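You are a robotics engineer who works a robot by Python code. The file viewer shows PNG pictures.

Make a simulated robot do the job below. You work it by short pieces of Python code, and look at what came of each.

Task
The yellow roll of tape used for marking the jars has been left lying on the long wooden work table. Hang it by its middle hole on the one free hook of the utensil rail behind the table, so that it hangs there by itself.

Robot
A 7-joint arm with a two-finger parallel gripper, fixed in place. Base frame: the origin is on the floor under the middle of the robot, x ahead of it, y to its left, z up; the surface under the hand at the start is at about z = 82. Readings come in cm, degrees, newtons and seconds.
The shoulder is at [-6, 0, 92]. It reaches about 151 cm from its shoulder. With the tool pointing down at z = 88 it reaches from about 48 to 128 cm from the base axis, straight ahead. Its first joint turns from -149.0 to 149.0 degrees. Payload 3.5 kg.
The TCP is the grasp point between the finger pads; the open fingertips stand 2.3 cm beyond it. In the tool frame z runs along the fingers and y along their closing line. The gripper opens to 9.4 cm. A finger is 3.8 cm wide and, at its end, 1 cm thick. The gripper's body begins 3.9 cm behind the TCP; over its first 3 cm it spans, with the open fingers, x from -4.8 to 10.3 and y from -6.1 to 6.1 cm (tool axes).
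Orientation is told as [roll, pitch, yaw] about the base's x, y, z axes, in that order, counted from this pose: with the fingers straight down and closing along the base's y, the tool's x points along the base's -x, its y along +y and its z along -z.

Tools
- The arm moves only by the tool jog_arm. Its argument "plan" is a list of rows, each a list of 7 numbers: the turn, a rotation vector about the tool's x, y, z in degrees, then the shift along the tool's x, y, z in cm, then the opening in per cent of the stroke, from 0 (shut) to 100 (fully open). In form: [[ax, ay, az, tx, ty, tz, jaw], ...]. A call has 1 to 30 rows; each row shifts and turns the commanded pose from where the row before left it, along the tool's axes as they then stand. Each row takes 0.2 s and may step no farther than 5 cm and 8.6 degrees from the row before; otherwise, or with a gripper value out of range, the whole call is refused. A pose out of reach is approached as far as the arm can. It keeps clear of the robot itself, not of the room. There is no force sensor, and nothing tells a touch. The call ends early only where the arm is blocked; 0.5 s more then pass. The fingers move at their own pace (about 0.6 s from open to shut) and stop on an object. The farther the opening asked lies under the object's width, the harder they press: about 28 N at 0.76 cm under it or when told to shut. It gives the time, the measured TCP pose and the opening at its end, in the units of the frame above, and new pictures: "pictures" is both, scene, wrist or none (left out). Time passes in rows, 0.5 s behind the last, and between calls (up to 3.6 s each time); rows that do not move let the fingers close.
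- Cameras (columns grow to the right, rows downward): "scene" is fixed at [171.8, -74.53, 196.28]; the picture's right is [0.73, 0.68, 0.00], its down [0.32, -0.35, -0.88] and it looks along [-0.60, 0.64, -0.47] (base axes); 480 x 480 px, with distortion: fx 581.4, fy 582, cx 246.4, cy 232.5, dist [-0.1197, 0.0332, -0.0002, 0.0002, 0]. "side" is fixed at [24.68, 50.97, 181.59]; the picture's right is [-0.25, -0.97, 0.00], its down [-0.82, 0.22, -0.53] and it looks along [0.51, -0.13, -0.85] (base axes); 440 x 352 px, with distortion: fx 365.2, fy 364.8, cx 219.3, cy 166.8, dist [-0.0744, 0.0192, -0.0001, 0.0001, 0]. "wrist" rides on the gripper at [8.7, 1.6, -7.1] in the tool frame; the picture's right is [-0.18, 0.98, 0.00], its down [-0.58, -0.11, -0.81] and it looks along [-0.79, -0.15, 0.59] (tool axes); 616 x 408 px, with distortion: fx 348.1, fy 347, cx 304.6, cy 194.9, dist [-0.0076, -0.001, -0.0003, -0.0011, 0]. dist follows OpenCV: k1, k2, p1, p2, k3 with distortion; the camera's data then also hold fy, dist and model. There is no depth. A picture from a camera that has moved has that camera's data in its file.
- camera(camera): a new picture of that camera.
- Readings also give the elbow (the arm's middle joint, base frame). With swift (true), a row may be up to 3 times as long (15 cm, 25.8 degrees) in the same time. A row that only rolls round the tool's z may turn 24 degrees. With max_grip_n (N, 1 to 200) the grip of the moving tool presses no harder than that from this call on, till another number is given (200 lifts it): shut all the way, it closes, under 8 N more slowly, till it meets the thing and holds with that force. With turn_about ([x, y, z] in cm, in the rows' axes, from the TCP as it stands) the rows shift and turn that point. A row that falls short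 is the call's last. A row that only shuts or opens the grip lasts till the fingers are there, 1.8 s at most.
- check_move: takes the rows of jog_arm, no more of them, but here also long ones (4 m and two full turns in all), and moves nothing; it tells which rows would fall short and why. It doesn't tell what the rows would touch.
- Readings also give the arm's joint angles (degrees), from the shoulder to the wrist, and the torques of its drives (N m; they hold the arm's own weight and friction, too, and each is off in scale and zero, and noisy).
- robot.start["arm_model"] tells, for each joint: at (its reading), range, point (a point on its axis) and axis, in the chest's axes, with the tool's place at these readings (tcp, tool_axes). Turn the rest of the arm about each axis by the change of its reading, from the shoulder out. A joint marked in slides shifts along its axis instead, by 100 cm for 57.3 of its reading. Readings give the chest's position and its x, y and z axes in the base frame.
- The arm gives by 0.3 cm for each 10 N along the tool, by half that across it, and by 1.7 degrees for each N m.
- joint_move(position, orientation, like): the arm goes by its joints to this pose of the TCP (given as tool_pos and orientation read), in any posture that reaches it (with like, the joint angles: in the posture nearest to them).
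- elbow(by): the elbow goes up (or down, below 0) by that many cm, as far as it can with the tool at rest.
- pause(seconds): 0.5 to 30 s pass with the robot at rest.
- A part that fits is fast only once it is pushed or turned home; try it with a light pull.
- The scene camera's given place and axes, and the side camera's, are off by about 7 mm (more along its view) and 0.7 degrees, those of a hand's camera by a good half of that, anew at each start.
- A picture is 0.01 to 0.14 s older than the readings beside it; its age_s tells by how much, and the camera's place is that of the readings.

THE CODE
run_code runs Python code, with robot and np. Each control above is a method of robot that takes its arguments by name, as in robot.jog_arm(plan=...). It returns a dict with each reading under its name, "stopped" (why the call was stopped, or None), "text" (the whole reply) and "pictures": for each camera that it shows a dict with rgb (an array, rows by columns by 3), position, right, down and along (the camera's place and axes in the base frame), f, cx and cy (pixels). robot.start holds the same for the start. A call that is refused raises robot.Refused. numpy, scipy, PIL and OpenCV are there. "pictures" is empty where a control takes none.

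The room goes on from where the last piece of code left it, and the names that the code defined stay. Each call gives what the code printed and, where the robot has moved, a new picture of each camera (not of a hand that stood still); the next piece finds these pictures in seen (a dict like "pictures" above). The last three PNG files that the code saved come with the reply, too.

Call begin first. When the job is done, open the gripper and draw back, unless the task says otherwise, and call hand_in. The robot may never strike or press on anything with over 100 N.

Request:
begin()

```text
The code runs in /workdir/runs/start0.
time_s: 0.0
tool_pos: [96.71, 13.1, 107.14]
orientation: [0.0, 0.0, 0.0]
opening: 9.4
joint angles: [-7.3, 107.4, 13.9, 17.4, 0.0, -107.4, 7.3]
joint torques: [1.73, 27.02, 6.52, 5.86, 0.31, -0.97, -0.72]
elbow: [87.44, 11.76, 121.44]
chest position: [-6.05, 0.09, 91.91]
chest axes: [[1.0, 0.0, 0.0001], [0.0, 1.0, -0.0004], [-0.0001, 0.0004, 1.0]]
at 0 s; pictures: scene, wrist, side
```

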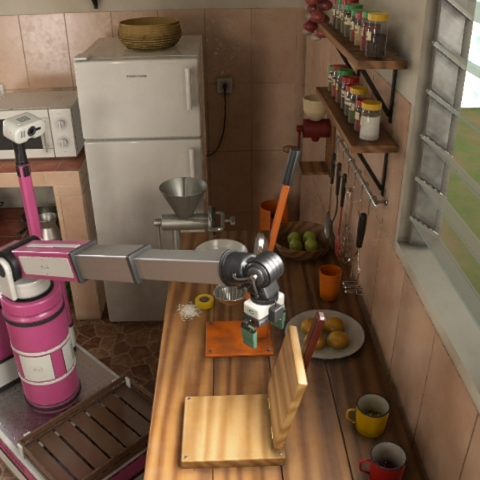

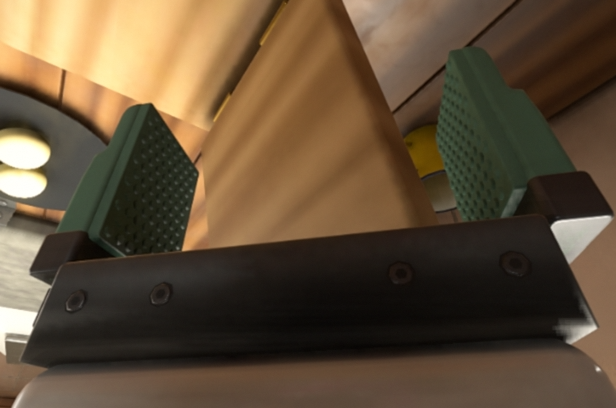

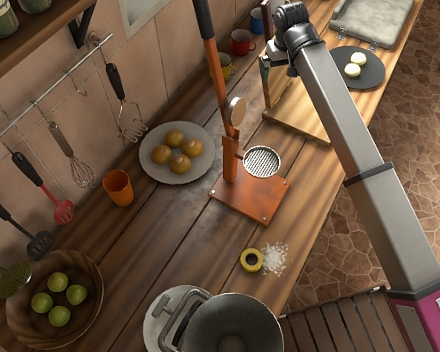

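```python
from PIL import Image
import json
s=robot.start
for k,v in s.items():
    if k!='pictures': print(k,v)
for c,p in s['pictures'].items():
    print(c,{k:v for k,v in p.items() if k!='rgb'})
def up(p,name,box=None,k=3):
    im=Image.fromarray(p['rgb'])
    if box: im=im.crop(box)
    im=im.resize((int(im.width*k),int(im.height*k)),Image.LANCZOS); im.save(name)
up(s['pictures']['scene'],'a.png',k=2.5)
up(s['pictures']['side'],'b.png',k=3)
```

```text
stopped None
text time_s: 0.0
tool_pos: [96.71, 13.1, 107.14]
orientation: [0.0, 0.0, 0.0]
opening: 9.4
joint angles: [-7.3, 107.4, 13.9, 17.4, 0.0, -107.4, 7.3]
joint torques: [1.73, 27.02, 6.52, 5.86, 0.31, -0.97, -0.72]
elbow: [87.44, 11.76, 121.44]
chest position: [-6.05, 0.09, 91.91]
chest axes: [[1.0, 0.0, 0.0001], [0.0, 1.0, -0.0004], [-0.0001, 0.0004, 1.0]]
time_s 0.0
tool_pos [96.71, 13.1, 107.14]
orientation [0.0, 0.0, 0.0]
opening 9.4
joint angles [-7.3, 107.4, 13.9, 17.4, 0.0, -107.4, 7.3]
joint torques [1.73, 27.02, 6.52, 5.86, 0.31, -0.97, -0.72]
elbow [87.44, 11.76, 121.44]
chest position [-6.05, 0.09, 91.91]
chest axes [[1.0, 0.0, 0.0001], [0.0, 1.0, -0.0004], [-0.0001, 0.0004, 1.0]]
arm_model {'at': [-7.3, 107.38, 13.87, 17.41, 0.0, -107.38, 7.3], 'range': [[-147.0, 147.0], [38.0, 138.0], [0.0, 23.0], [0.0, 23.0], [-164.0, 164.0], [-115.0, 115.0], [-172.0, 172.0]], 'point': [[0.01, -0.03, -12.91], [0.01, -0.04, 0.09], [62.67, 7.98, 19.87], [93.34, 11.9, 29.54], [93.34, 11.9, 29.54], [102.8, 13.11, 32.53], [102.8, 13.11, 26.03]], 'axis': [[-0.0001, 0.0004, -1.0], [0.127, -0.9919, -0.0004], [0.9466, 0.1211, 0.2987], [0.9466, 0.1211, 0.2987], [0.9466, 0.1211, 0.2987], [0.127, -0.9919, -0.0004], [0.0, 0.0004, -1.0]], 'slides': [False, False, True, True, False, False, False], 'tcp': [102.8, 13.12, 15.33],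 'tool_axes': [[-1.0, 0.0001, 0.0], [0.0001, 1.0, 0.0004], [0.0, 0.0004, -1.0]]}
scene {'position': array([171.8 , -74.53, 196.28]), 'right': array([0.73  , 0.6835, 0.    ]), 'down': array([ 0.324 , -0.346 , -0.8805]), 'along': array([-0.6018,  0.6428, -0.474 ]), 'f': 581.4, 'cx': 246.4, 'cy': 232.5, 'fy': 582.0, 'dist': array([-0.1197,  0.0332, -0.0002,  0.0002,  0.    ]), 'model': 'radial', 'age_s': 0.062}
wrist {'position': array([ 88.05,  14.89, 114.33]), 'right': array([1.835e-01, 9.830e-01, 1.000e-04]), 'down': array([ 0.5822, -0.1088,  0.8057]), 'along': array([ 0.7921, -0.1479, -0.5922]), 'f': 348.1, 'cx': 304.6, 'cy': 194.9, 'fy': 347.0, 'dist': array([-0.0076, -0.001 , -0.0003, -0.0011,  0.    ]), 'model': 'radial', 'age_s': 0.039}
side {'position': array([ 24.68,  50.97, 181.59]), 'right': array([-0.2548, -0.967 ,  0.    ]), 'down': array([-0.8215,  0.2165, -0.5275]), 'along': array([ 0.5101, -0.1344, -0.8496]), 'f': 365.2, 'cx': 219.3, 'cy': 166.8, 'fy': 364.8, 'dist': array([-0.0744,  0.0192, -0.0001,  0.0001,  0.    ]), 'model': 'radial', 'age_s': 0.109}
at 0 s; pictures: a.png, b.png
```

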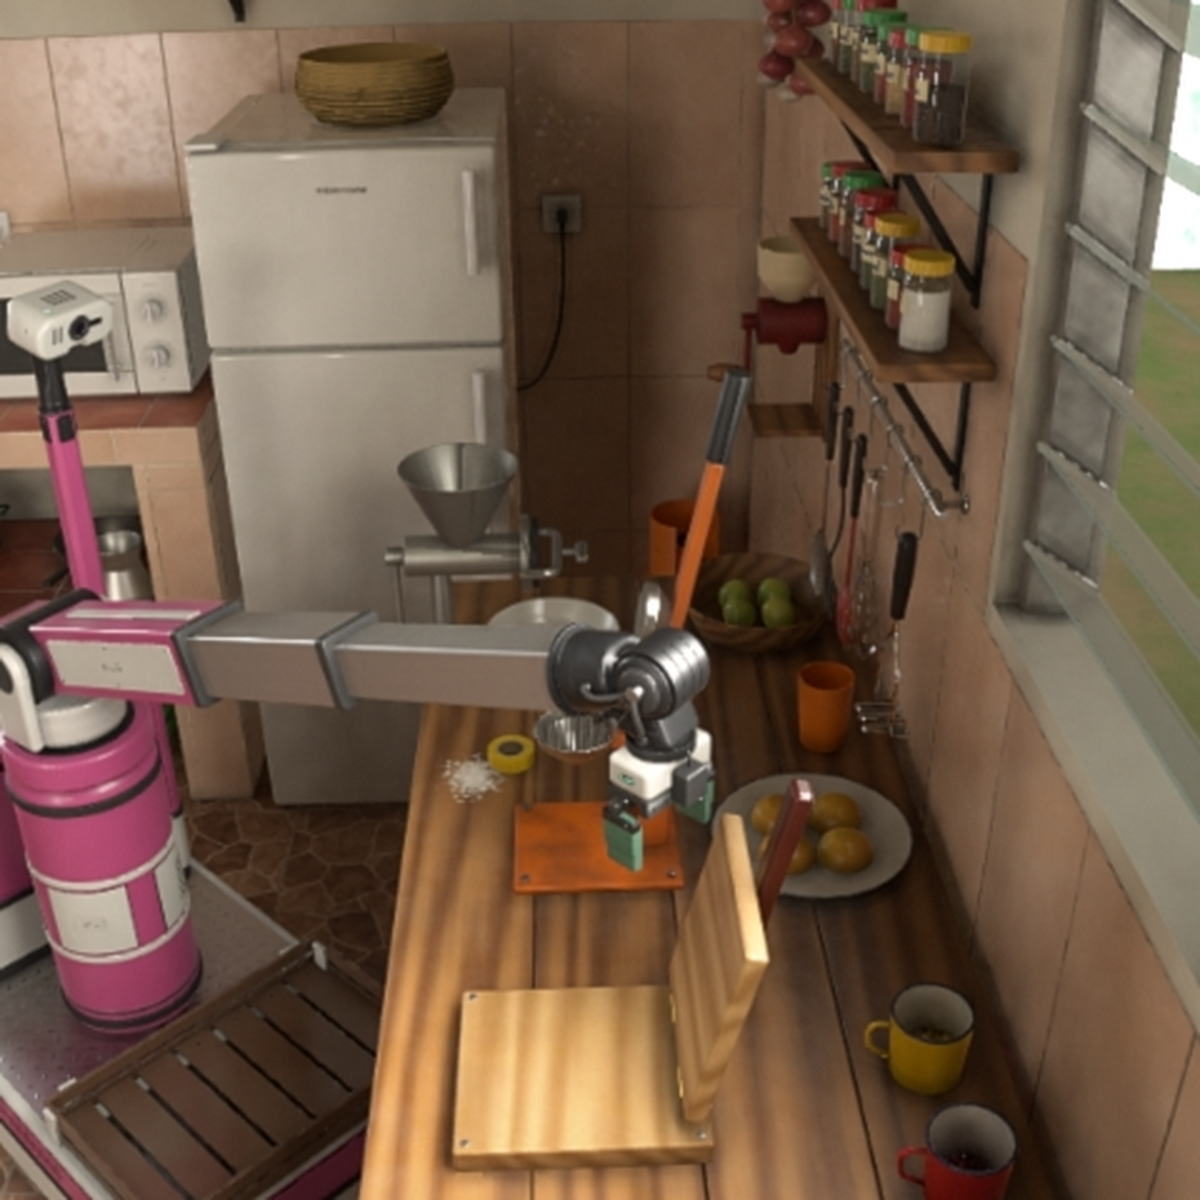

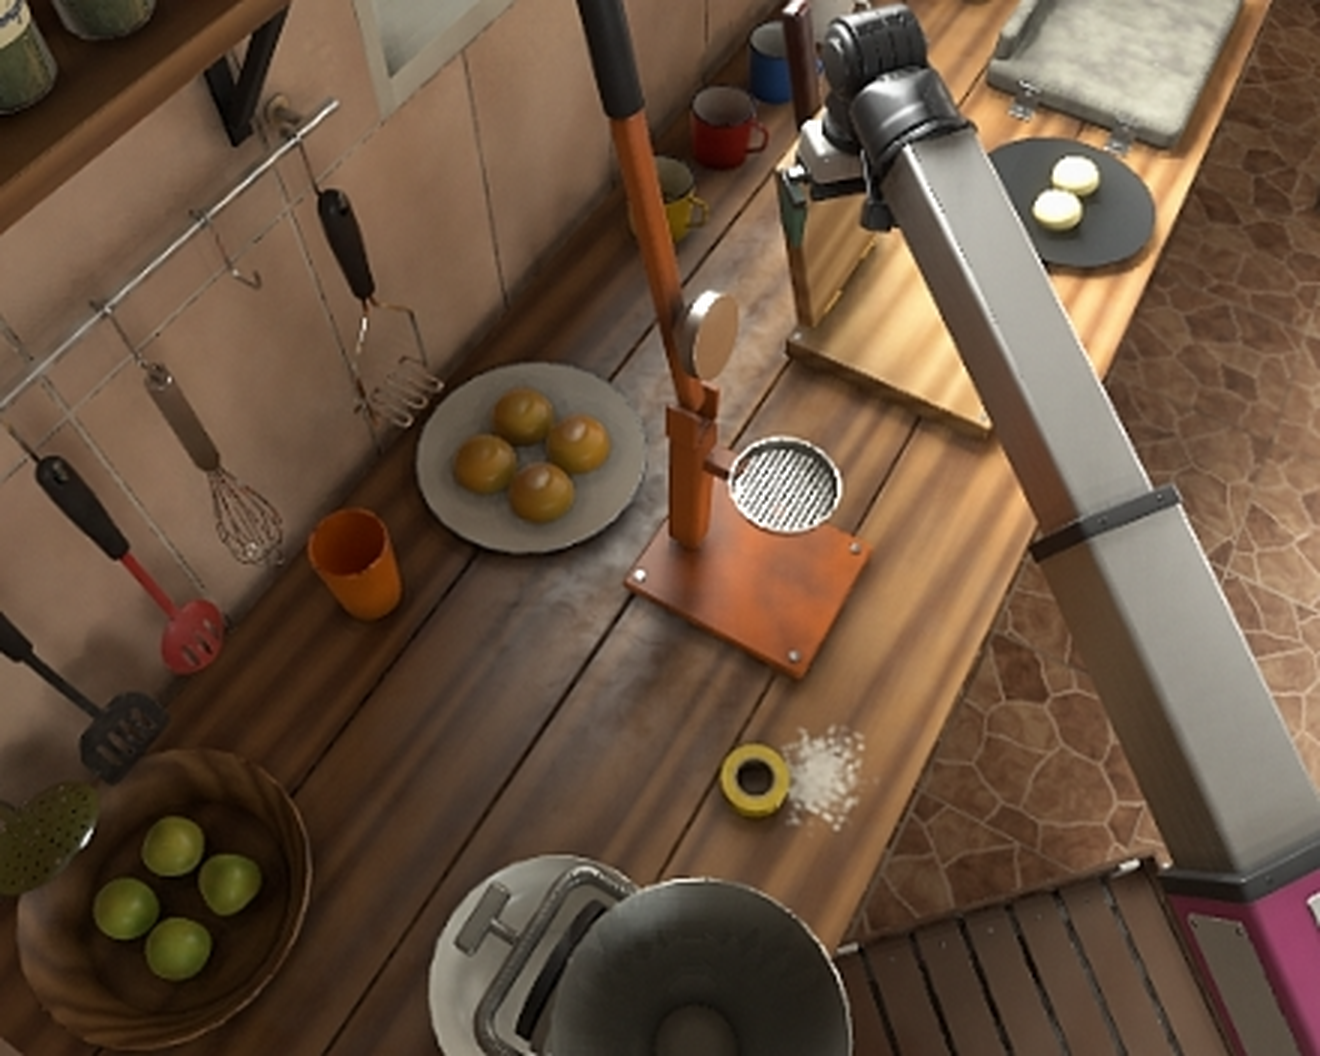

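```python
import cv2
from scipy.spatial.transform import Rotation as Rot
np.set_printoptions(precision=2,suppress=True)
def KD(p): return np.array([[p['f'],0,p['cx']],[0,p['fy'],p['cy']],[0,0,1.]]),np.array(p['dist'],float)
def CR(p): return np.array([p['right'],p['down'],p['along']]).T
def ray(p,uv):
    K,D=KD(p)
    n=cv2.undistortPoints(np.array([[uv]],float),K,D)[0,0]
    d=CR(p)@np.array([n[0],n[1],1.]); return np.array(p['position'],float),d/np.linalg.norm(d)
def proj(p,X):
    K,D=KD(p); X=np.atleast_2d(np.array(X,float))
    Xc=(X-p['position'])@CR(p)
    return cv2.projectPoints(Xc,np.zeros(3),np.zeros(3),K,D)[0][:,0]
def tri(*obs):
    A=np.zeros((3,3));b=np.zeros(3);rs=[ray(p,uv) for p,uv in obs]
    for o,d in rs:
        M=np.eye(3)-np.outer(d,d);A+=M;b+=M@o
    X=np.linalg.solve(A,b)
    return X,[round(float(np.linalg.norm(np.cross(X-o,d))),2) for o,d in rs]
def onz(p,uv,z):
    o,d=ray(p,uv); return o+d*(z-o[2])/d[2]
def crop(p,name,box,k=8,grid=10):
    from PIL import ImageDraw
    im=Image.fromarray(p['rgb']).crop(box); im=im.resize((im.width*k,im.height*k),Image.BICUBIC)
    d=ImageDraw.Draw(im)
    if grid:
        for u in range((box[0]//grid+1)*grid,box[2],grid):
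            x=(u-box[0]+.5)*k; d.line([(x,0),(x,8)],fill='cyan'); d.text((x+2,8),str(u),fill='cyan')
        for v in range((box[1]//grid+1)*grid,box[3],grid):
            y=(v-box[1]+.5)*k; d.line([(0,y),(8,y)],fill='cyan'); d.text((10,y-5),str(v),fill='cyan')
    im.save(name)
S0=s['pictures']['scene'];D0=s['pictures']['side']
crop(S0,'a.png',(310,120,410,310),6)
crop(D0,'b.png',(0,20,160,170),7)
crop(D0,'c.png',(220,225,300,295),10)
def a(u,v): return (u/2.5-.3,v/2.5-.3)
def b(u,v): return (u/3-.33,v/3-.33)
for n,x,y in [('tape',a(511,747),b(755,777)),('railend',a(940,512),b(335,103)),('cuptop',a(826,676),b(349,541)),('masher top',a(908,535),b(332,190)),
 ('lever grip low',a(716,462),b(627,114)),('cupjuicer',a(574,730),b(786,483)),('plate screw',a(525,879),b(854,548)),('plate screw2',a(674,874),b(640,575)),('funnel',a(458,464),b(700,1010)),
 ('press corner',a(472,996),b(985,418)),('red top',a(800,785),b(795,8))]:
    print(n,*tri((S0,x),(D0,y)))
```

```text
tape [51.79 34.05 84.39] [0.82, 0.82]
railend [ 98.59  57.04 126.84] [0.43, 0.43]
cuptop [80.01 65.44 93.64] [0.74, 0.74]
masher top [ 94.12  58.61 122.06] [0.7, 0.7]
lever grip low [ 82.18  37.49 134.18] [0.59, 0.59]
cupjuicer [ 71.81  26.17 100.4 ] [0.86, 0.86]
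plate screw [72.32 16.95 83.75] [0.82, 0.82]
plate screw2 [78.57 37.67 75.85] [1.34, 1.34]
funnel [ 30.65  45.89 115.63] [1.22, 1.22]
press corner [83.41 -1.83 85.41] [0.51, 0.51]
red top [111.96  14.12 119.04] [0.54, 0.54]
at 0 s; pictures: a.png, b.png, c.png
```

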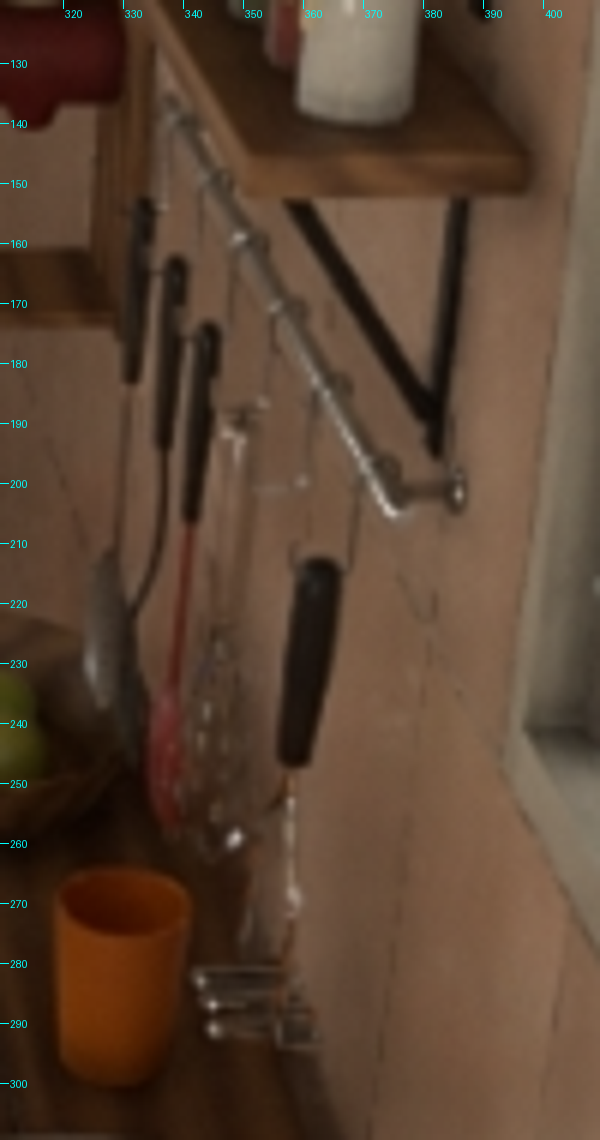

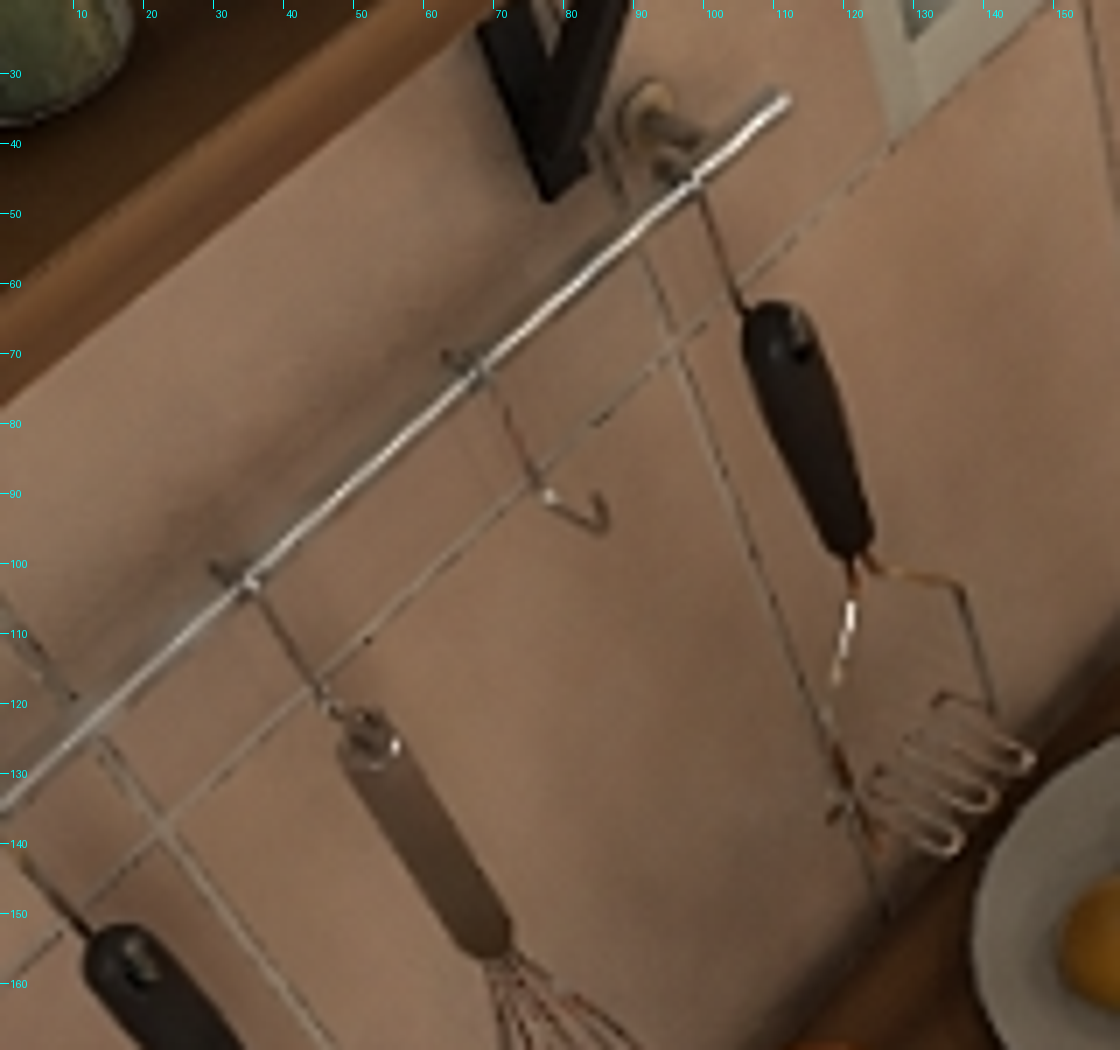

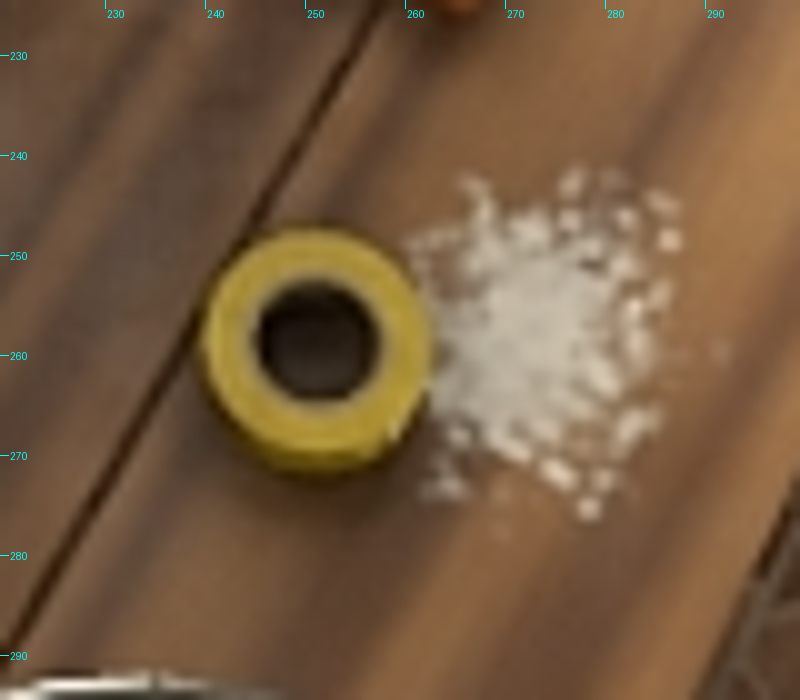

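```python
for n,x,y in [('hook top',(364,184),(67,72)),('hook bend',(360,200),(78,90.5)),('hook front',(352,201),(85.5,95)),('whisk hook',(356.5,171),(35,102.5)),('masher hook',(371.5,198),(98,45)),('railend',(376,205),(111.5,33.5)),
  ('wall mount',(385.5,201.5),(92,35)),('bracket',(382,196),(78,47)),('red handle top',(344,174),(17,152)),('red handle bot',(341,206),(41,184))]:
    print(n,*tri((S0,x),(D0,y)))
print('table edge',[onz(D0,b(*uv),82) for uv in [(850,940),(1030,560),(1260,30)]],[onz(S0,a(*uv),82) for uv in [(362,1190),(415,750)]])
print('wall edge',[onz(D0,b(*uv),82) for uv in [(200,620),(500,310),(700,80)]],[onz(S0,a(*uv),82) for uv in [(1050,1180),(930,830)]])
print('plate',[onz(D0,b(*uv),83.5) for uv in [(628,580),(803,675),(870,548)]])
print('juicer post',onz(D0,b(690,540),83.5), onz(S0,a(655,840),83.5))
print('lever top ray',[onz(S0,a(736,373),z) for z in (140,145,150)])
print('shelf corner',[onz(S0,a(877,368),z) for z in (135,140,145)],[onz(S0,a(995,368),z) for z in (135,140,145)])
print('shelf edge',[onz(D0,b(0,195),z) for z in (135,140,145)],[onz(D0,b(250,0),z) for z in (135,140,145)])
print('tape',onz(D0,(251,258.5),84.4),onz(S0,a(511,747),84.4))
print('funnel rim',[onz(D0,b(*uv),115.6) for uv in [(700,878),(850,1020),(552,1020)]])
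```

```text
hook top [ 88.25  67.31 126.89] [0.64, 0.64]
hook bend [ 87.78  66.69 121.59] [0.61, 0.61]
hook front [ 86.08  65.08 121.32] [0.73, 0.73]
whisk hook [ 81.06  73.95 127.06] [0.56, 0.56]
masher hook [ 95.33  60.23 126.84] [0.58, 0.58]
railend [ 98.77  56.97 126.8 ] [0.47, 0.47]
wall mount [ 99.36  61.33 126.73] [0.64, 0.64]
bracket [ 96.27  64.7  126.41] [0.74, 0.74]
red handle top [ 73.25  79.24 122.31] [0.74, 0.74]
red handle bot [ 72.89  79.52 110.13] [0.64, 0.64]
table edge [array([36.95, 30.62, 82.  ]), array([67.63, -0.42, 82.  ]), array([143.21, -75.37,  82.  ])] [array([ 92.03, -24.62,  82.  ]), array([39.69, 26.13, 82.  ])]
wall edge [array([82.62, 83.9 , 82.  ]), array([115.64,  46.81,  82.  ]), array([151.47,  11.5 ,  82.  ])] [array([139.42,  20.72,  82.  ]), array([101.03,  59.2 ,  82.  ])]
plate [array([75.33, 40.85, 83.5 ]), array([61.01, 27.06, 83.5 ]), array([72.57, 15.88, 83.5 ])]
juicer post [78.22 33.55 83.5 ] [77.96 32.62 83.5 ]
lever top ray [array([ 76.4 ,  46.89, 140.  ]), array([ 84.88,  36.1 , 145.  ]), array([ 93.35,  25.32, 150.  ])]
shelf corner [array([ 79.4 ,  71.17, 135.  ]), array([ 86.94,  59.28, 140.  ]), array([ 94.48,  47.39, 145.  ])] [array([ 90.01,  81.55, 135.  ]), array([ 96.68,  68.81, 140.  ]), array([103.36,  56.08, 145.  ])]
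shelf edge [array([ 85.18,  77.9 , 135.  ]), array([ 78.69,  75.01, 140.  ]), array([ 72.19,  72.12, 145.  ])] [array([101.59,  61.34, 135.  ]), array([ 93.34,  60.23, 140.  ]), array([ 85.08,  59.12, 145.  ])]
tape [52.39 34.75 84.4 ] [51.32 33.36 84.4 ]
funnel rim [array([ 38.43,  44.85, 115.6 ]), array([ 28.76,  38.92, 115.6 ]), array([ 33.01,  54.91, 115.6 ])]
at 0 s; pictures: none, as the robot has not moved
```

```python
R0=np.diag([-1.,1,-1])
def Rof(o): return Rot.from_euler('xyz',o,degrees=True).as_matrix()@R0
def Oof(R): return Rot.from_matrix(R@R0.T).as_euler('xyz',degrees=True)
st={'p':np.array(s['tool_pos'],float),'R':Rof(s['orientation']),'jaw':100,'last':s}
def rows_to(p0,Ra,p1,Rb,jaw,step=2.5,astep=5):
    rv=Rot.from_matrix(Ra.T@Rb).as_rotvec()
    n=int(max(1,np.ceil(np.linalg.norm(p1-p0)/step),np.ceil(np.degrees(np.linalg.norm(rv))/astep)))
    rows=[];R=Ra.copy()
    for i in range(n):
        t=R.T@((p1-p0)/n)
        rows.append([float(x) for x in list(np.degrees(rv)/n)+list(t)+[jaw]])
        R=R@Rot.from_rotvec(rv/n).as_matrix()
    return rows
def rep(r):
    print('t',r['time_s'],'pos',r['tool_pos'],'ori',r['orientation'],'open',r['opening'],'stopped',r['stopped'],'\n  q',r['joint angles'],'tq',r['joint torques'])
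def go(p=None,R=None,jaw=None,step=2.5,astep=5,pics='none',dry=False):
    p=st['p'] if p is None else np.array(p,float); R=st['R'] if R is None else R
    jaw=st['jaw'] if jaw is None else jaw
    rows=rows_to(st['p'],st['R'],p,R,jaw,step,astep)
    if dry: 
        print(robot.check_move(plan=rows[:30])['text']); return
    for i in range(0,len(rows),30):
        r=robot.jog_arm(plan=rows[i:i+30],pictures=pics if i+30>=len(rows) else 'none')
        if r['stopped']: break
    rep(r); st['last']=r; st['jaw']=jaw
    pm=np.array(r['tool_pos']);Rm=Rof(r['orientation'])
    e=np.linalg.norm(pm-p); ea=np.degrees(Rot.from_matrix(Rm.T@R).magnitude())
    print('  err',pm-p,round(ea,2))
    if r['stopped']:
        st['p']=pm;st['R']=Rm; print(r['text']); raise RuntimeError('stopped')
    st['p']=p;st['R']=R
    return r
go([92,12,110],dry=True)
go([92,12,110])
r=go([56,8,112])
```

```text
would fall short: row 3 (row 3: the arm would meet the robot's body; short by 1.1 cm and 0.0 degrees; no clear posture reaches the last pose from here; it does with the tool turned by [11.0, -11.0, 0.0] degrees about the base axes)
t 1.1 pos [93.03, 12.12, 109.5] ori [0.0, 0.0, 0.0] open 9.4 stopped None 
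  q [-7.0, 109.3, 13.1, 16.6, 0.0, -109.2, 7.0] tq [1.33, 25.56, 7.79, 6.8, 0.23, -1.01, -0.7]
  err [ 1.03  0.12 -0.5 ] 0.0
t 2.4 pos [92.72, 12.22, 109.64] ori [0.0, 0.0, 0.0] open 9.4 stopped None 
  q [-7.0, 109.3, 13.0, 16.5, 0.0, -109.3, 7.0] tq [1.87, 26.15, 6.93, 6.78, 0.29, -0.94, -0.79]
  err [36.72  4.22 -2.36] 0.0
at 2 s; pictures: scene, wrist, side
```

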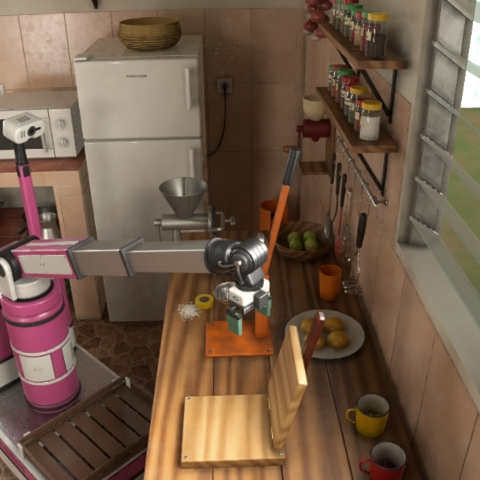

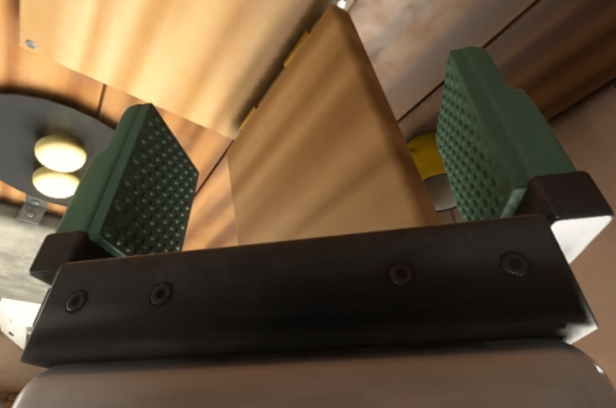

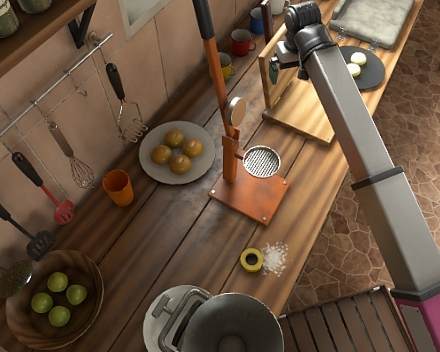

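```python
def sync(r=None):
    r=r or st['last']; st['p']=np.array(r['tool_pos'],float); st['R']=Rof(r['orientation'])
def wrist_of(p,R): return np.array(p)-17.2*R[:,2]
def go(p=None,R=None,jaw=None,step=2.5,astep=5,pics='none',dry=False,**kw):
    p=st['p'] if p is None else np.array(p,float); R=st['R'] if R is None else R
    jaw=st['jaw'] if jaw is None else jaw
    rows=rows_to(st['p'],st['R'],p,R,jaw,step,astep)
    chk=rows if len(rows)<=30 else rows_to(st['p'],st['R'],p,R,jaw,step*len(rows)/29,astep*len(rows)/29)
    t=robot.check_move(plan=chk)['text']
    if dry or 'would fall short' in t: print('CHECK:',t)
    if dry: return
    if 'would fall short' in t: raise RuntimeError('would fall short')
    for i in range(0,len(rows),30):
        r=robot.jog_arm(plan=rows[i:i+30],pictures=pics if i+30>=len(rows) else 'none',**kw)
        if r['stopped']: break
    rep(r); st['last']=r; st['jaw']=jaw
    pm=np.array(r['tool_pos']);Rm=Rof(r['orientation'])
    e=np.linalg.norm(pm-p); ea=np.degrees(Rot.from_matrix(Rm.T@R).magnitude())
    print('  err',pm-p,round(ea,2))
    if r['stopped'] or e>0.8 or ea>2:
        sync(r); print(r['text']); raise RuntimeError('stopped or off')
    st['p']=p;st['R']=R
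    return r
sync()
go([88,11.5,111],Rof([0,-15,0]),dry=True)
go([88,11.5,111],Rof([0,-15,0]))
r=go([62,8,112],Rof([0,-25,0]))
```

```text
CHECK: every row is in reach
t 3.5 pos [88.07, 11.27, 111.1] ori [0.1, -15.1, 0.0] open 9.4 stopped None 
  q [-7.2, 111.6, 10.6, 14.1, -1.8, -96.6, 6.7] tq [1.54, 23.26, 8.17, 7.85, 0.2, -0.78, -0.71]
  err [ 0.07 -0.23  0.1 ] 0.14
t 6.2 pos [62.27, 7.82, 111.96] ori [0.0, -25.0, 0.1] open 9.4 stopped None 
  q [-7.1, 120.1, 3.3, 6.5, -3.0, -95.2, 6.1] tq [1.18, 16.25, 11.51, 10.59, 0.2, -0.69, -0.7]
  err [ 0.27 -0.18 -0.04] 0.1
at 6 s; pictures: scene, wrist, side
```

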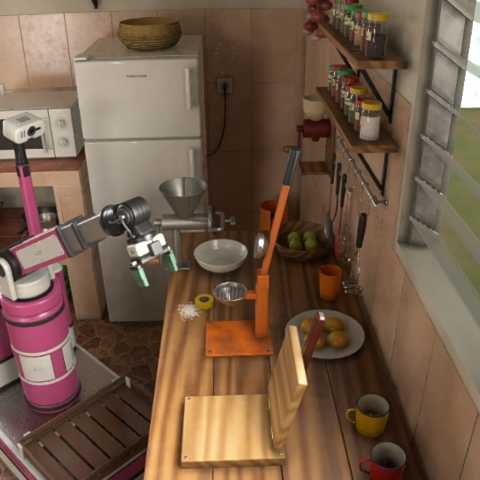

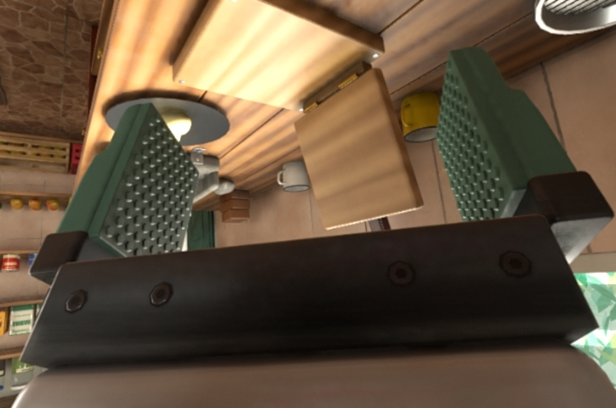

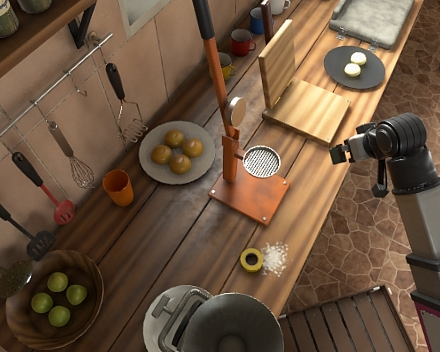

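```python
S1=seen['scene'];D1=seen['side']
crop(S1,'a.png',(140,130,330,370),5,20)
crop(D1,'b.png',(130,0,320,352),3,20)
```

```text
at 6 s; pictures: a.png, b.png
```

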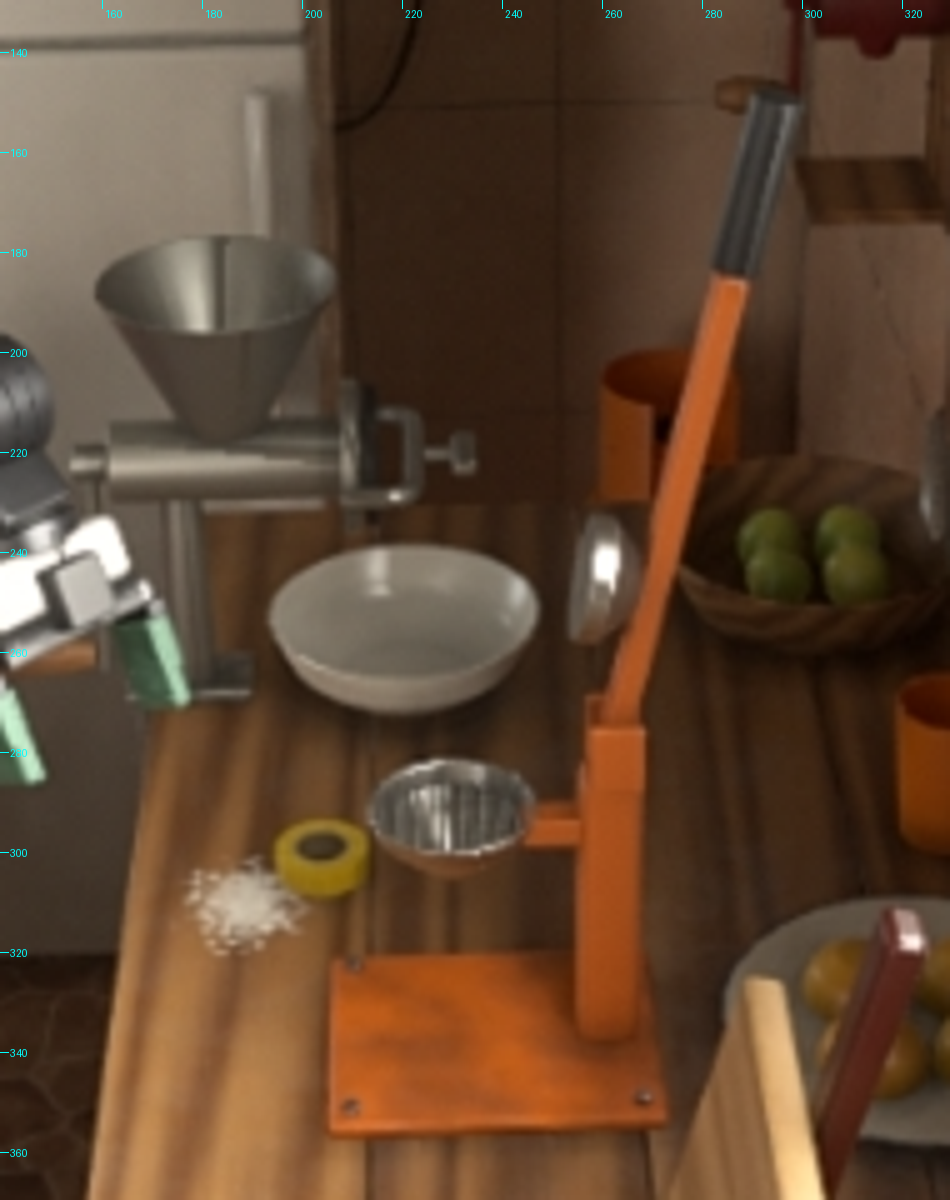

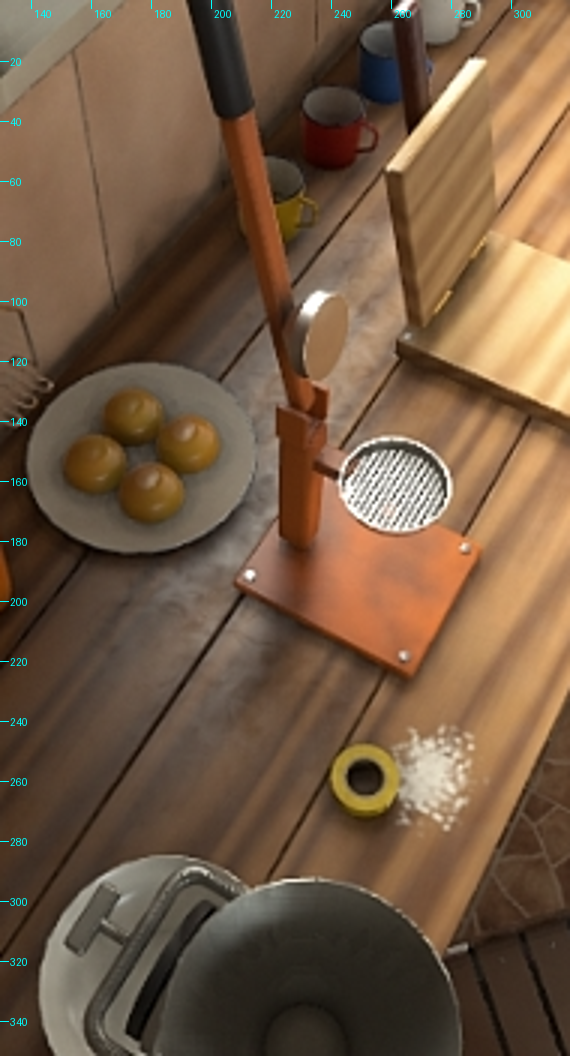

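```python
for n,x,y in [('disk',(258,245),(237,112)),('pivot',(263,274),(230,137)),('wing',(232,220),(160,305)),('bracket corner',(221,229),(192,291)),('funnel c',(182.5,186),(232,343))]:
    print(n,*tri((S1,x),(D1,y)))
obs={'post':([78.3,33.2,83],[78.3,33.2,108],3),'lever':([78.3,33.2,108],[84,39,146],2),'disk':([77,32,116],[77,32,116],4.5),'cup':([72,26,100],[72,26,99],5.5),
 'funnel':([30.7,45.9,115],[30.7,45.9,114],8.5),'grinder':([26,41,104],[38,54,104],5.5),'wing':([38,54,104],[43,59,104],3),'bowl':([38,55,84],[38,55,85],11),'ocup':([80,65.4,83],[80,65.4,91],4.5),
 'whisk':([80,72.5,123],[80,72.5,98],2.8),'masher':([94.2,58.8,123],[94.2,58.8,96],2.5),'rail':([98.7,57,126.9],[60,94.5,126.9],0.7),'shelf':([91,52.5,144],[40,103,144],2)}
def segd(P,A,B):
    A=np.array(A,float);B=np.array(B,float);d=B-A;L=d@d
    t=np.clip((P-A)@d/L,0,1) if L>0 else np.zeros(len(P))
    return np.linalg.norm(P-A-t[:,None]*d,axis=1)
SH=np.array([-6.05,0.05,92.])
def body(p,R):
    p=np.array(p,float);W=wrist_of(p,R);pts=[];rad=[];nm=[]
    L=np.linalg.norm(W-SH);d=(W-SH)/L
    for l in np.arange(20,L,2.): pts.append(SH+d*l);rad.append(6 if l<L-35 else 5);nm.append('boom')
    pts.append(W);rad.append(7);nm.append('wrist')
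    for z in(-12,-8): pts.append(p+R@[0,0,z]);rad.append(6);nm.append('hand')
    for x in(-4.8,0,5,10.3):
        for y in(-6.1,0,6.1):
            for z in(-3.9,-7,-10): pts.append(p+R@[x,y,z]);rad.append(0.3);nm.append('body')
    for x in(-1.9,1.9):
        for y in(-5.7,5.7):
            for z in (2.3,0,-2): pts.append(p+R@[x,y,z]);rad.append(0);nm.append('finger')
    return np.array(pts),np.array(rad),nm
def clear(p1,R1,p0=None,Ra=None,n=12,show=4):
    p0=st['p'] if p0 is None else np.array(p0,float);Ra=st['R'] if Ra is None else Ra
    rv=Rot.from_matrix(Ra.T@R1).as_rotvec();best={}
    for t in np.linspace(0,1,n):
        P,rad,nm=body(p0+(np.array(p1)-p0)*t,Ra@Rot.from_rotvec(rv*t).as_matrix())
        for k,(A,B,r_) in obs.items():
            d=segd(P,A,B)-rad-r_;i=d.argmin()
            if k not in best or d[i]<best[k][0]: best[k]=(round(float(d[i]),1),nm[i],round(float(t),2))
    print(sorted(best.items(),key=lambda x:x[1][0])[:show])
A1=([54,30,112],Rof([0,-25,30]))
A2=([70,48,117],Rof([0,-65,42]))
clear(*A1);clear(*A2,*A1)
go(*A1,dry=True)
```

```text
disk [ 77.21  32.23 115.77] [0.68, 0.68]
pivot [ 77.87  33.62 105.71] [0.54, 0.54]
wing [ 41.91  58.26 101.72] [1.13, 1.13]
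bracket corner [ 43.28  51.2  101.21] [1.01, 1.01]
funnel c [ 29.79  46.34 114.96] [1.16, 1.16]
[('cup', (10.5, 'finger', 0.27)), ('funnel', (10.5, 'body', 1.0)), ('disk', (13.8, 'body', 1.0)), ('grinder', (14.5, 'body', 1.0))]
[('disk', (5.3, 'finger', 0.64)), ('funnel', (7.7, 'boom', 1.0)), ('post', (8.0, 'body', 1.0)), ('lever', (8.0, 'finger', 0.73))]
CHECK: every row is in reach
at 6 s; pictures: scene, wrist, side
```

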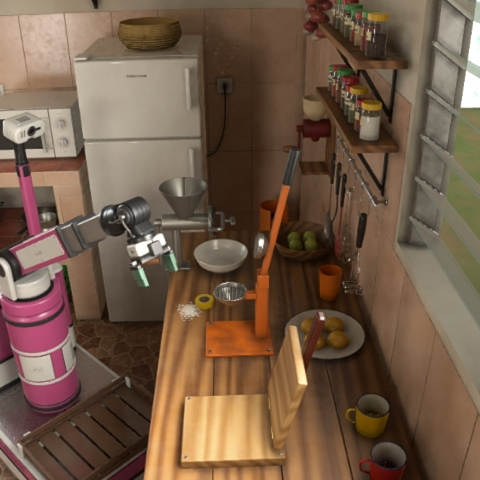

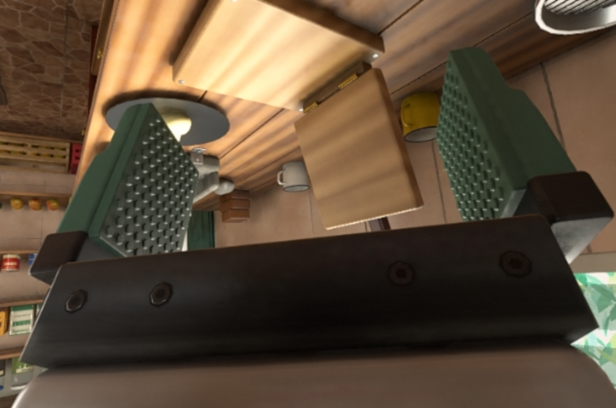

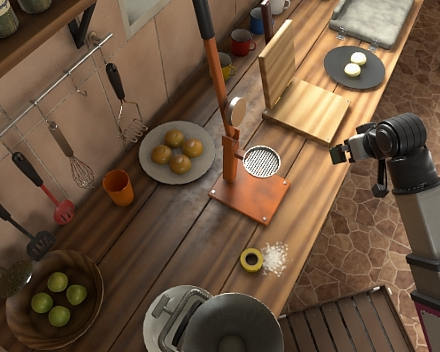

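```python
go(*A1)
A2=([66,47,117],Rof([0,-55,45]))
clear(*A2)
r=go(*A2)
```

```text
t 8.8 pos [53.88, 29.84, 112.0] ori [-0.1, -24.9, 29.8] open 9.4 stopped None 
  q [-26.1, 120.8, 3.0, 6.0, 1.5, -96.0, -3.2] tq [1.98, 16.49, 12.46, 10.6, 0.29, -0.66, -0.7]
  err [-0.12 -0.16  0.  ] 0.28
[('disk', (6.9, 'finger', 0.64)), ('funnel', (7.3, 'boom', 1.0)), ('lever', (10.1, 'finger', 0.82)), ('post', (10.4, 'finger', 0.82))]
t 10.9 pos [66.35, 46.86, 116.81] ori [0.1, -55.2, 45.0] open 9.4 stopped None 
  q [-30.5, 115.6, 6.1, 9.0, 13.5, -62.0, -14.7] tq [1.13, 20.55, 10.55, 9.05, 0.54, -0.16, -0.69]
  err [ 0.35 -0.14 -0.19] 0.22
at 11 s; pictures: scene, wrist, side
```

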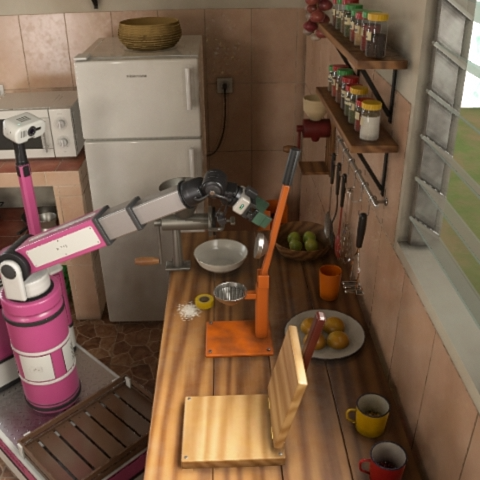

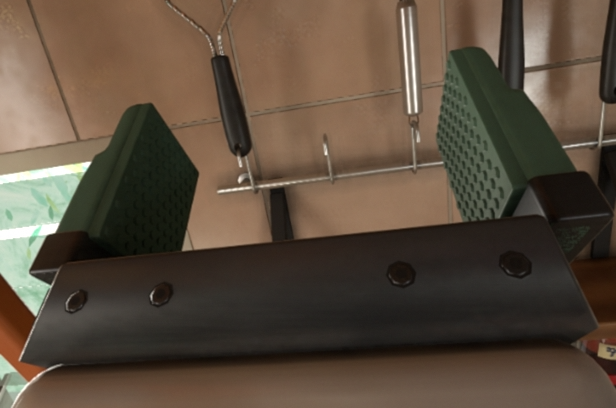

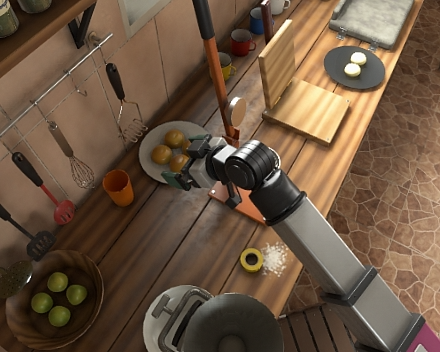

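```python
TH=45.5
U=np.array([np.cos(np.radians(TH)),np.sin(np.radians(TH)),0]);Wv=np.array([-U[1],U[0],0]);Z=np.array([0,0,1.])
T=np.array([U,Wv,Z])
def uwz(X): return T@np.array(X)
def xyz(u,w,z): return T.T@np.array([u,w,z],float)
def Rz(a): return Rot.from_euler('z',a,degrees=True).as_matrix()
def shot(cam='wrist'):
    return robot.camera(camera=cam)['pictures'][cam]
V={'0':seen['wrist']}
print(uwz([86.08,65.08,121.32]),uwz(st['p']))
P=(xyz(98,-15.7,122),Rof([0,-65,TH]))
clear(*P); go(*P); robot.pause(seconds=0.5); V['1']=shot()
P=(xyz(98,-15.7,121),Rof([0,-88,TH]))
clear(*P); go(*P); robot.pause(seconds=0.5); V['2']=shot()
up(V['1'],'a.png',k=2)
```

```text
[106.75 -15.78 121.32] [ 79.78 -14.13 117.  ]
[('funnel', (4.5, 'boom', 1.0)), ('whisk', (5.1, 'finger', 1.0)), ('masher', (5.9, 'finger', 1.0)), ('disk', (6.5, 'body', 0.64))]
t 13.6 pos [80.26, 58.67, 122.29] ori [-0.4, -64.8, 45.7] open 9.4 stopped None 
  q [-32.2, 112.9, 10.9, 13.6, 15.5, -49.7, -15.9] tq [1.17, 24.17, 9.06, 8.17, 0.44, -0.26, -0.8]
  err [ 0.37 -0.22  0.29] 0.31
[('funnel', (4.5, 'boom', 0.09)), ('whisk', (5.1, 'finger', 0.09)), ('masher', (5.9, 'finger', 0.0)), ('grinder', (6.6, 'boom', 1.0))]
t 15.5 pos [80.14, 58.53, 120.92] ori [-2.3, -88.0, 47.5] open 9.4 stopped None 
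  q [-32.0, 108.8, 9.6, 12.3, 33.8, -24.5, -31.8] tq [1.47, 24.13, 6.89, 6.65, 0.53, -0.25, -0.8]
  err [ 0.25 -0.36 -0.08] 0.31
at 16 s; pictures: scene, wrist, side, a.png
```

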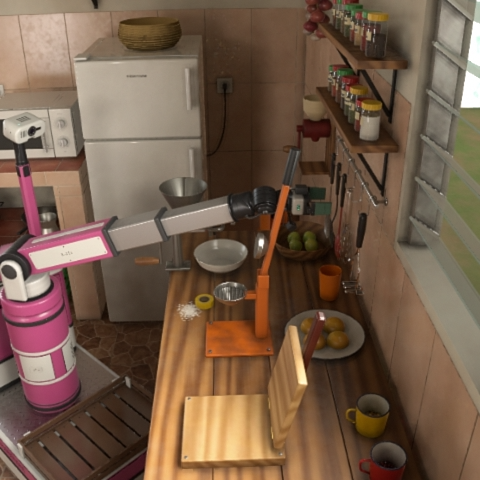

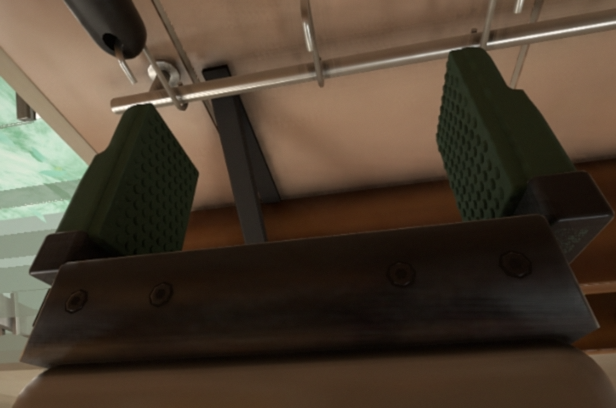

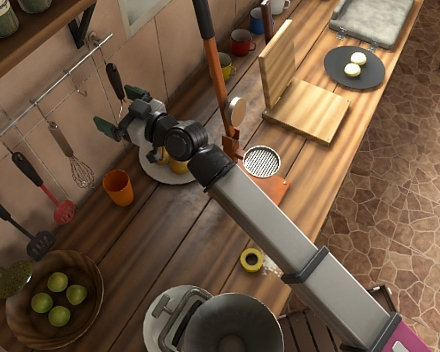

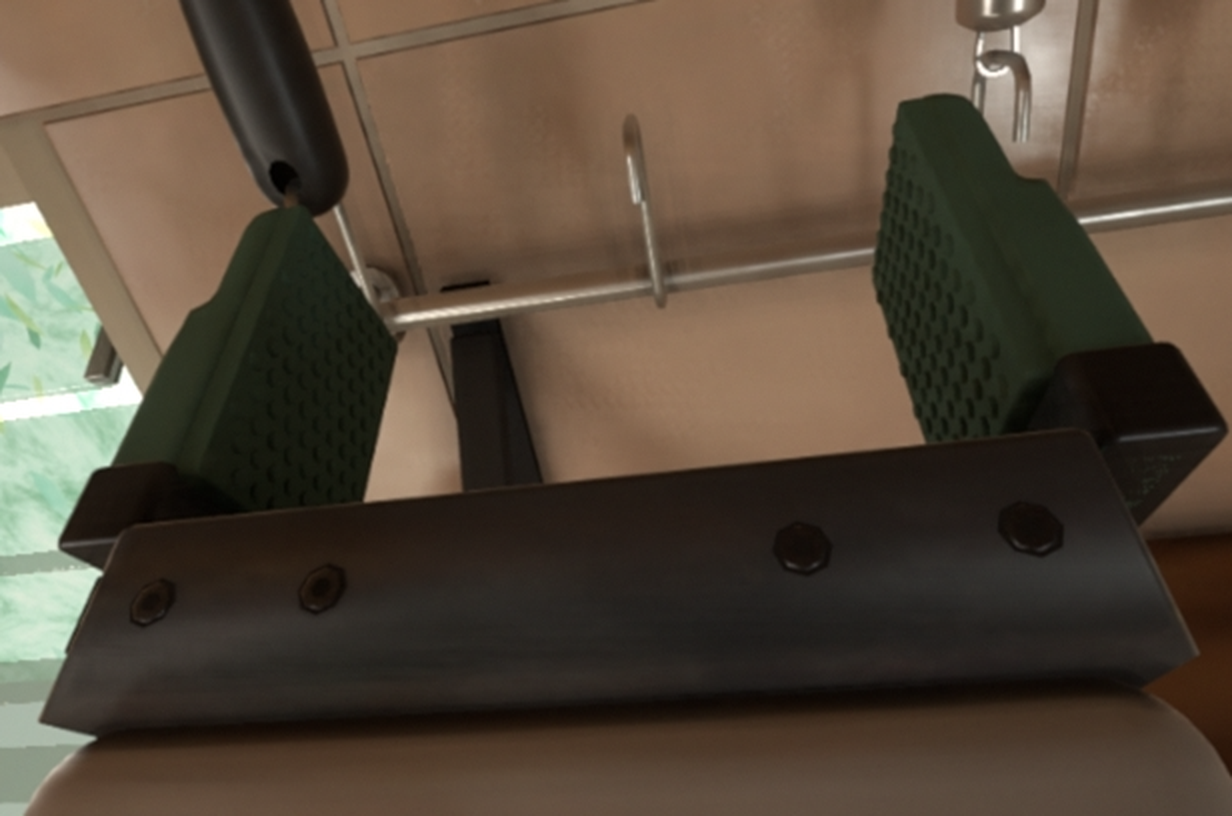

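```python
RH=Rof([0,-90,TH])
P=(xyz(99,-15.7,121.5),RH@Rz(90))
clear(*P); go(*P,astep=7); robot.pause(seconds=0.5); V['3']=shot()
P=(xyz(99,-13,121.5),RH@Rz(90))
clear(*P); go(*P,astep=7); robot.pause(seconds=0.5); V['4']=shot()
up(V['3'],'a.png',k=2);up(V['4'],'b.png',k=2)
```

```text
[('funnel', (4.9, 'boom', 1.0)), ('whisk', (5.2, 'finger', 0.36)), ('masher', (6.0, 'finger', 0.27)), ('grinder', (6.4, 'boom', 0.91))]
t 19.1 pos [80.83, 59.34, 121.42] ori [90.0, 0.1, -44.4] open 9.4 stopped None 
  q [-32.1, 108.5, 10.0, 12.5, 37.3, -22.8, 55.0] tq [1.71, 23.9, 6.73, 6.59, 0.4, -0.31, -0.68]
  err [ 0.24 -0.27 -0.08] 0.14
[('funnel', (3.6, 'boom', 1.0)), ('grinder', (5.1, 'boom', 1.0)), ('whisk', (5.3, 'finger', 1.0)), ('disk', (6.9, 'wrist', 0.0))]
t 20.4 pos [78.94, 61.33, 121.37] ori [90.0, -0.2, -44.4] open 9.4 stopped None 
  q [-33.8, 108.5, 9.8, 12.3, 33.3, -21.9, 58.6] tq [1.9, 23.89, 6.8, 6.53, 0.43, -0.29, -0.68]
  err [ 0.28 -0.17 -0.13] 0.22
at 21 s; pictures: scene, wrist, side, a.png, b.png
```

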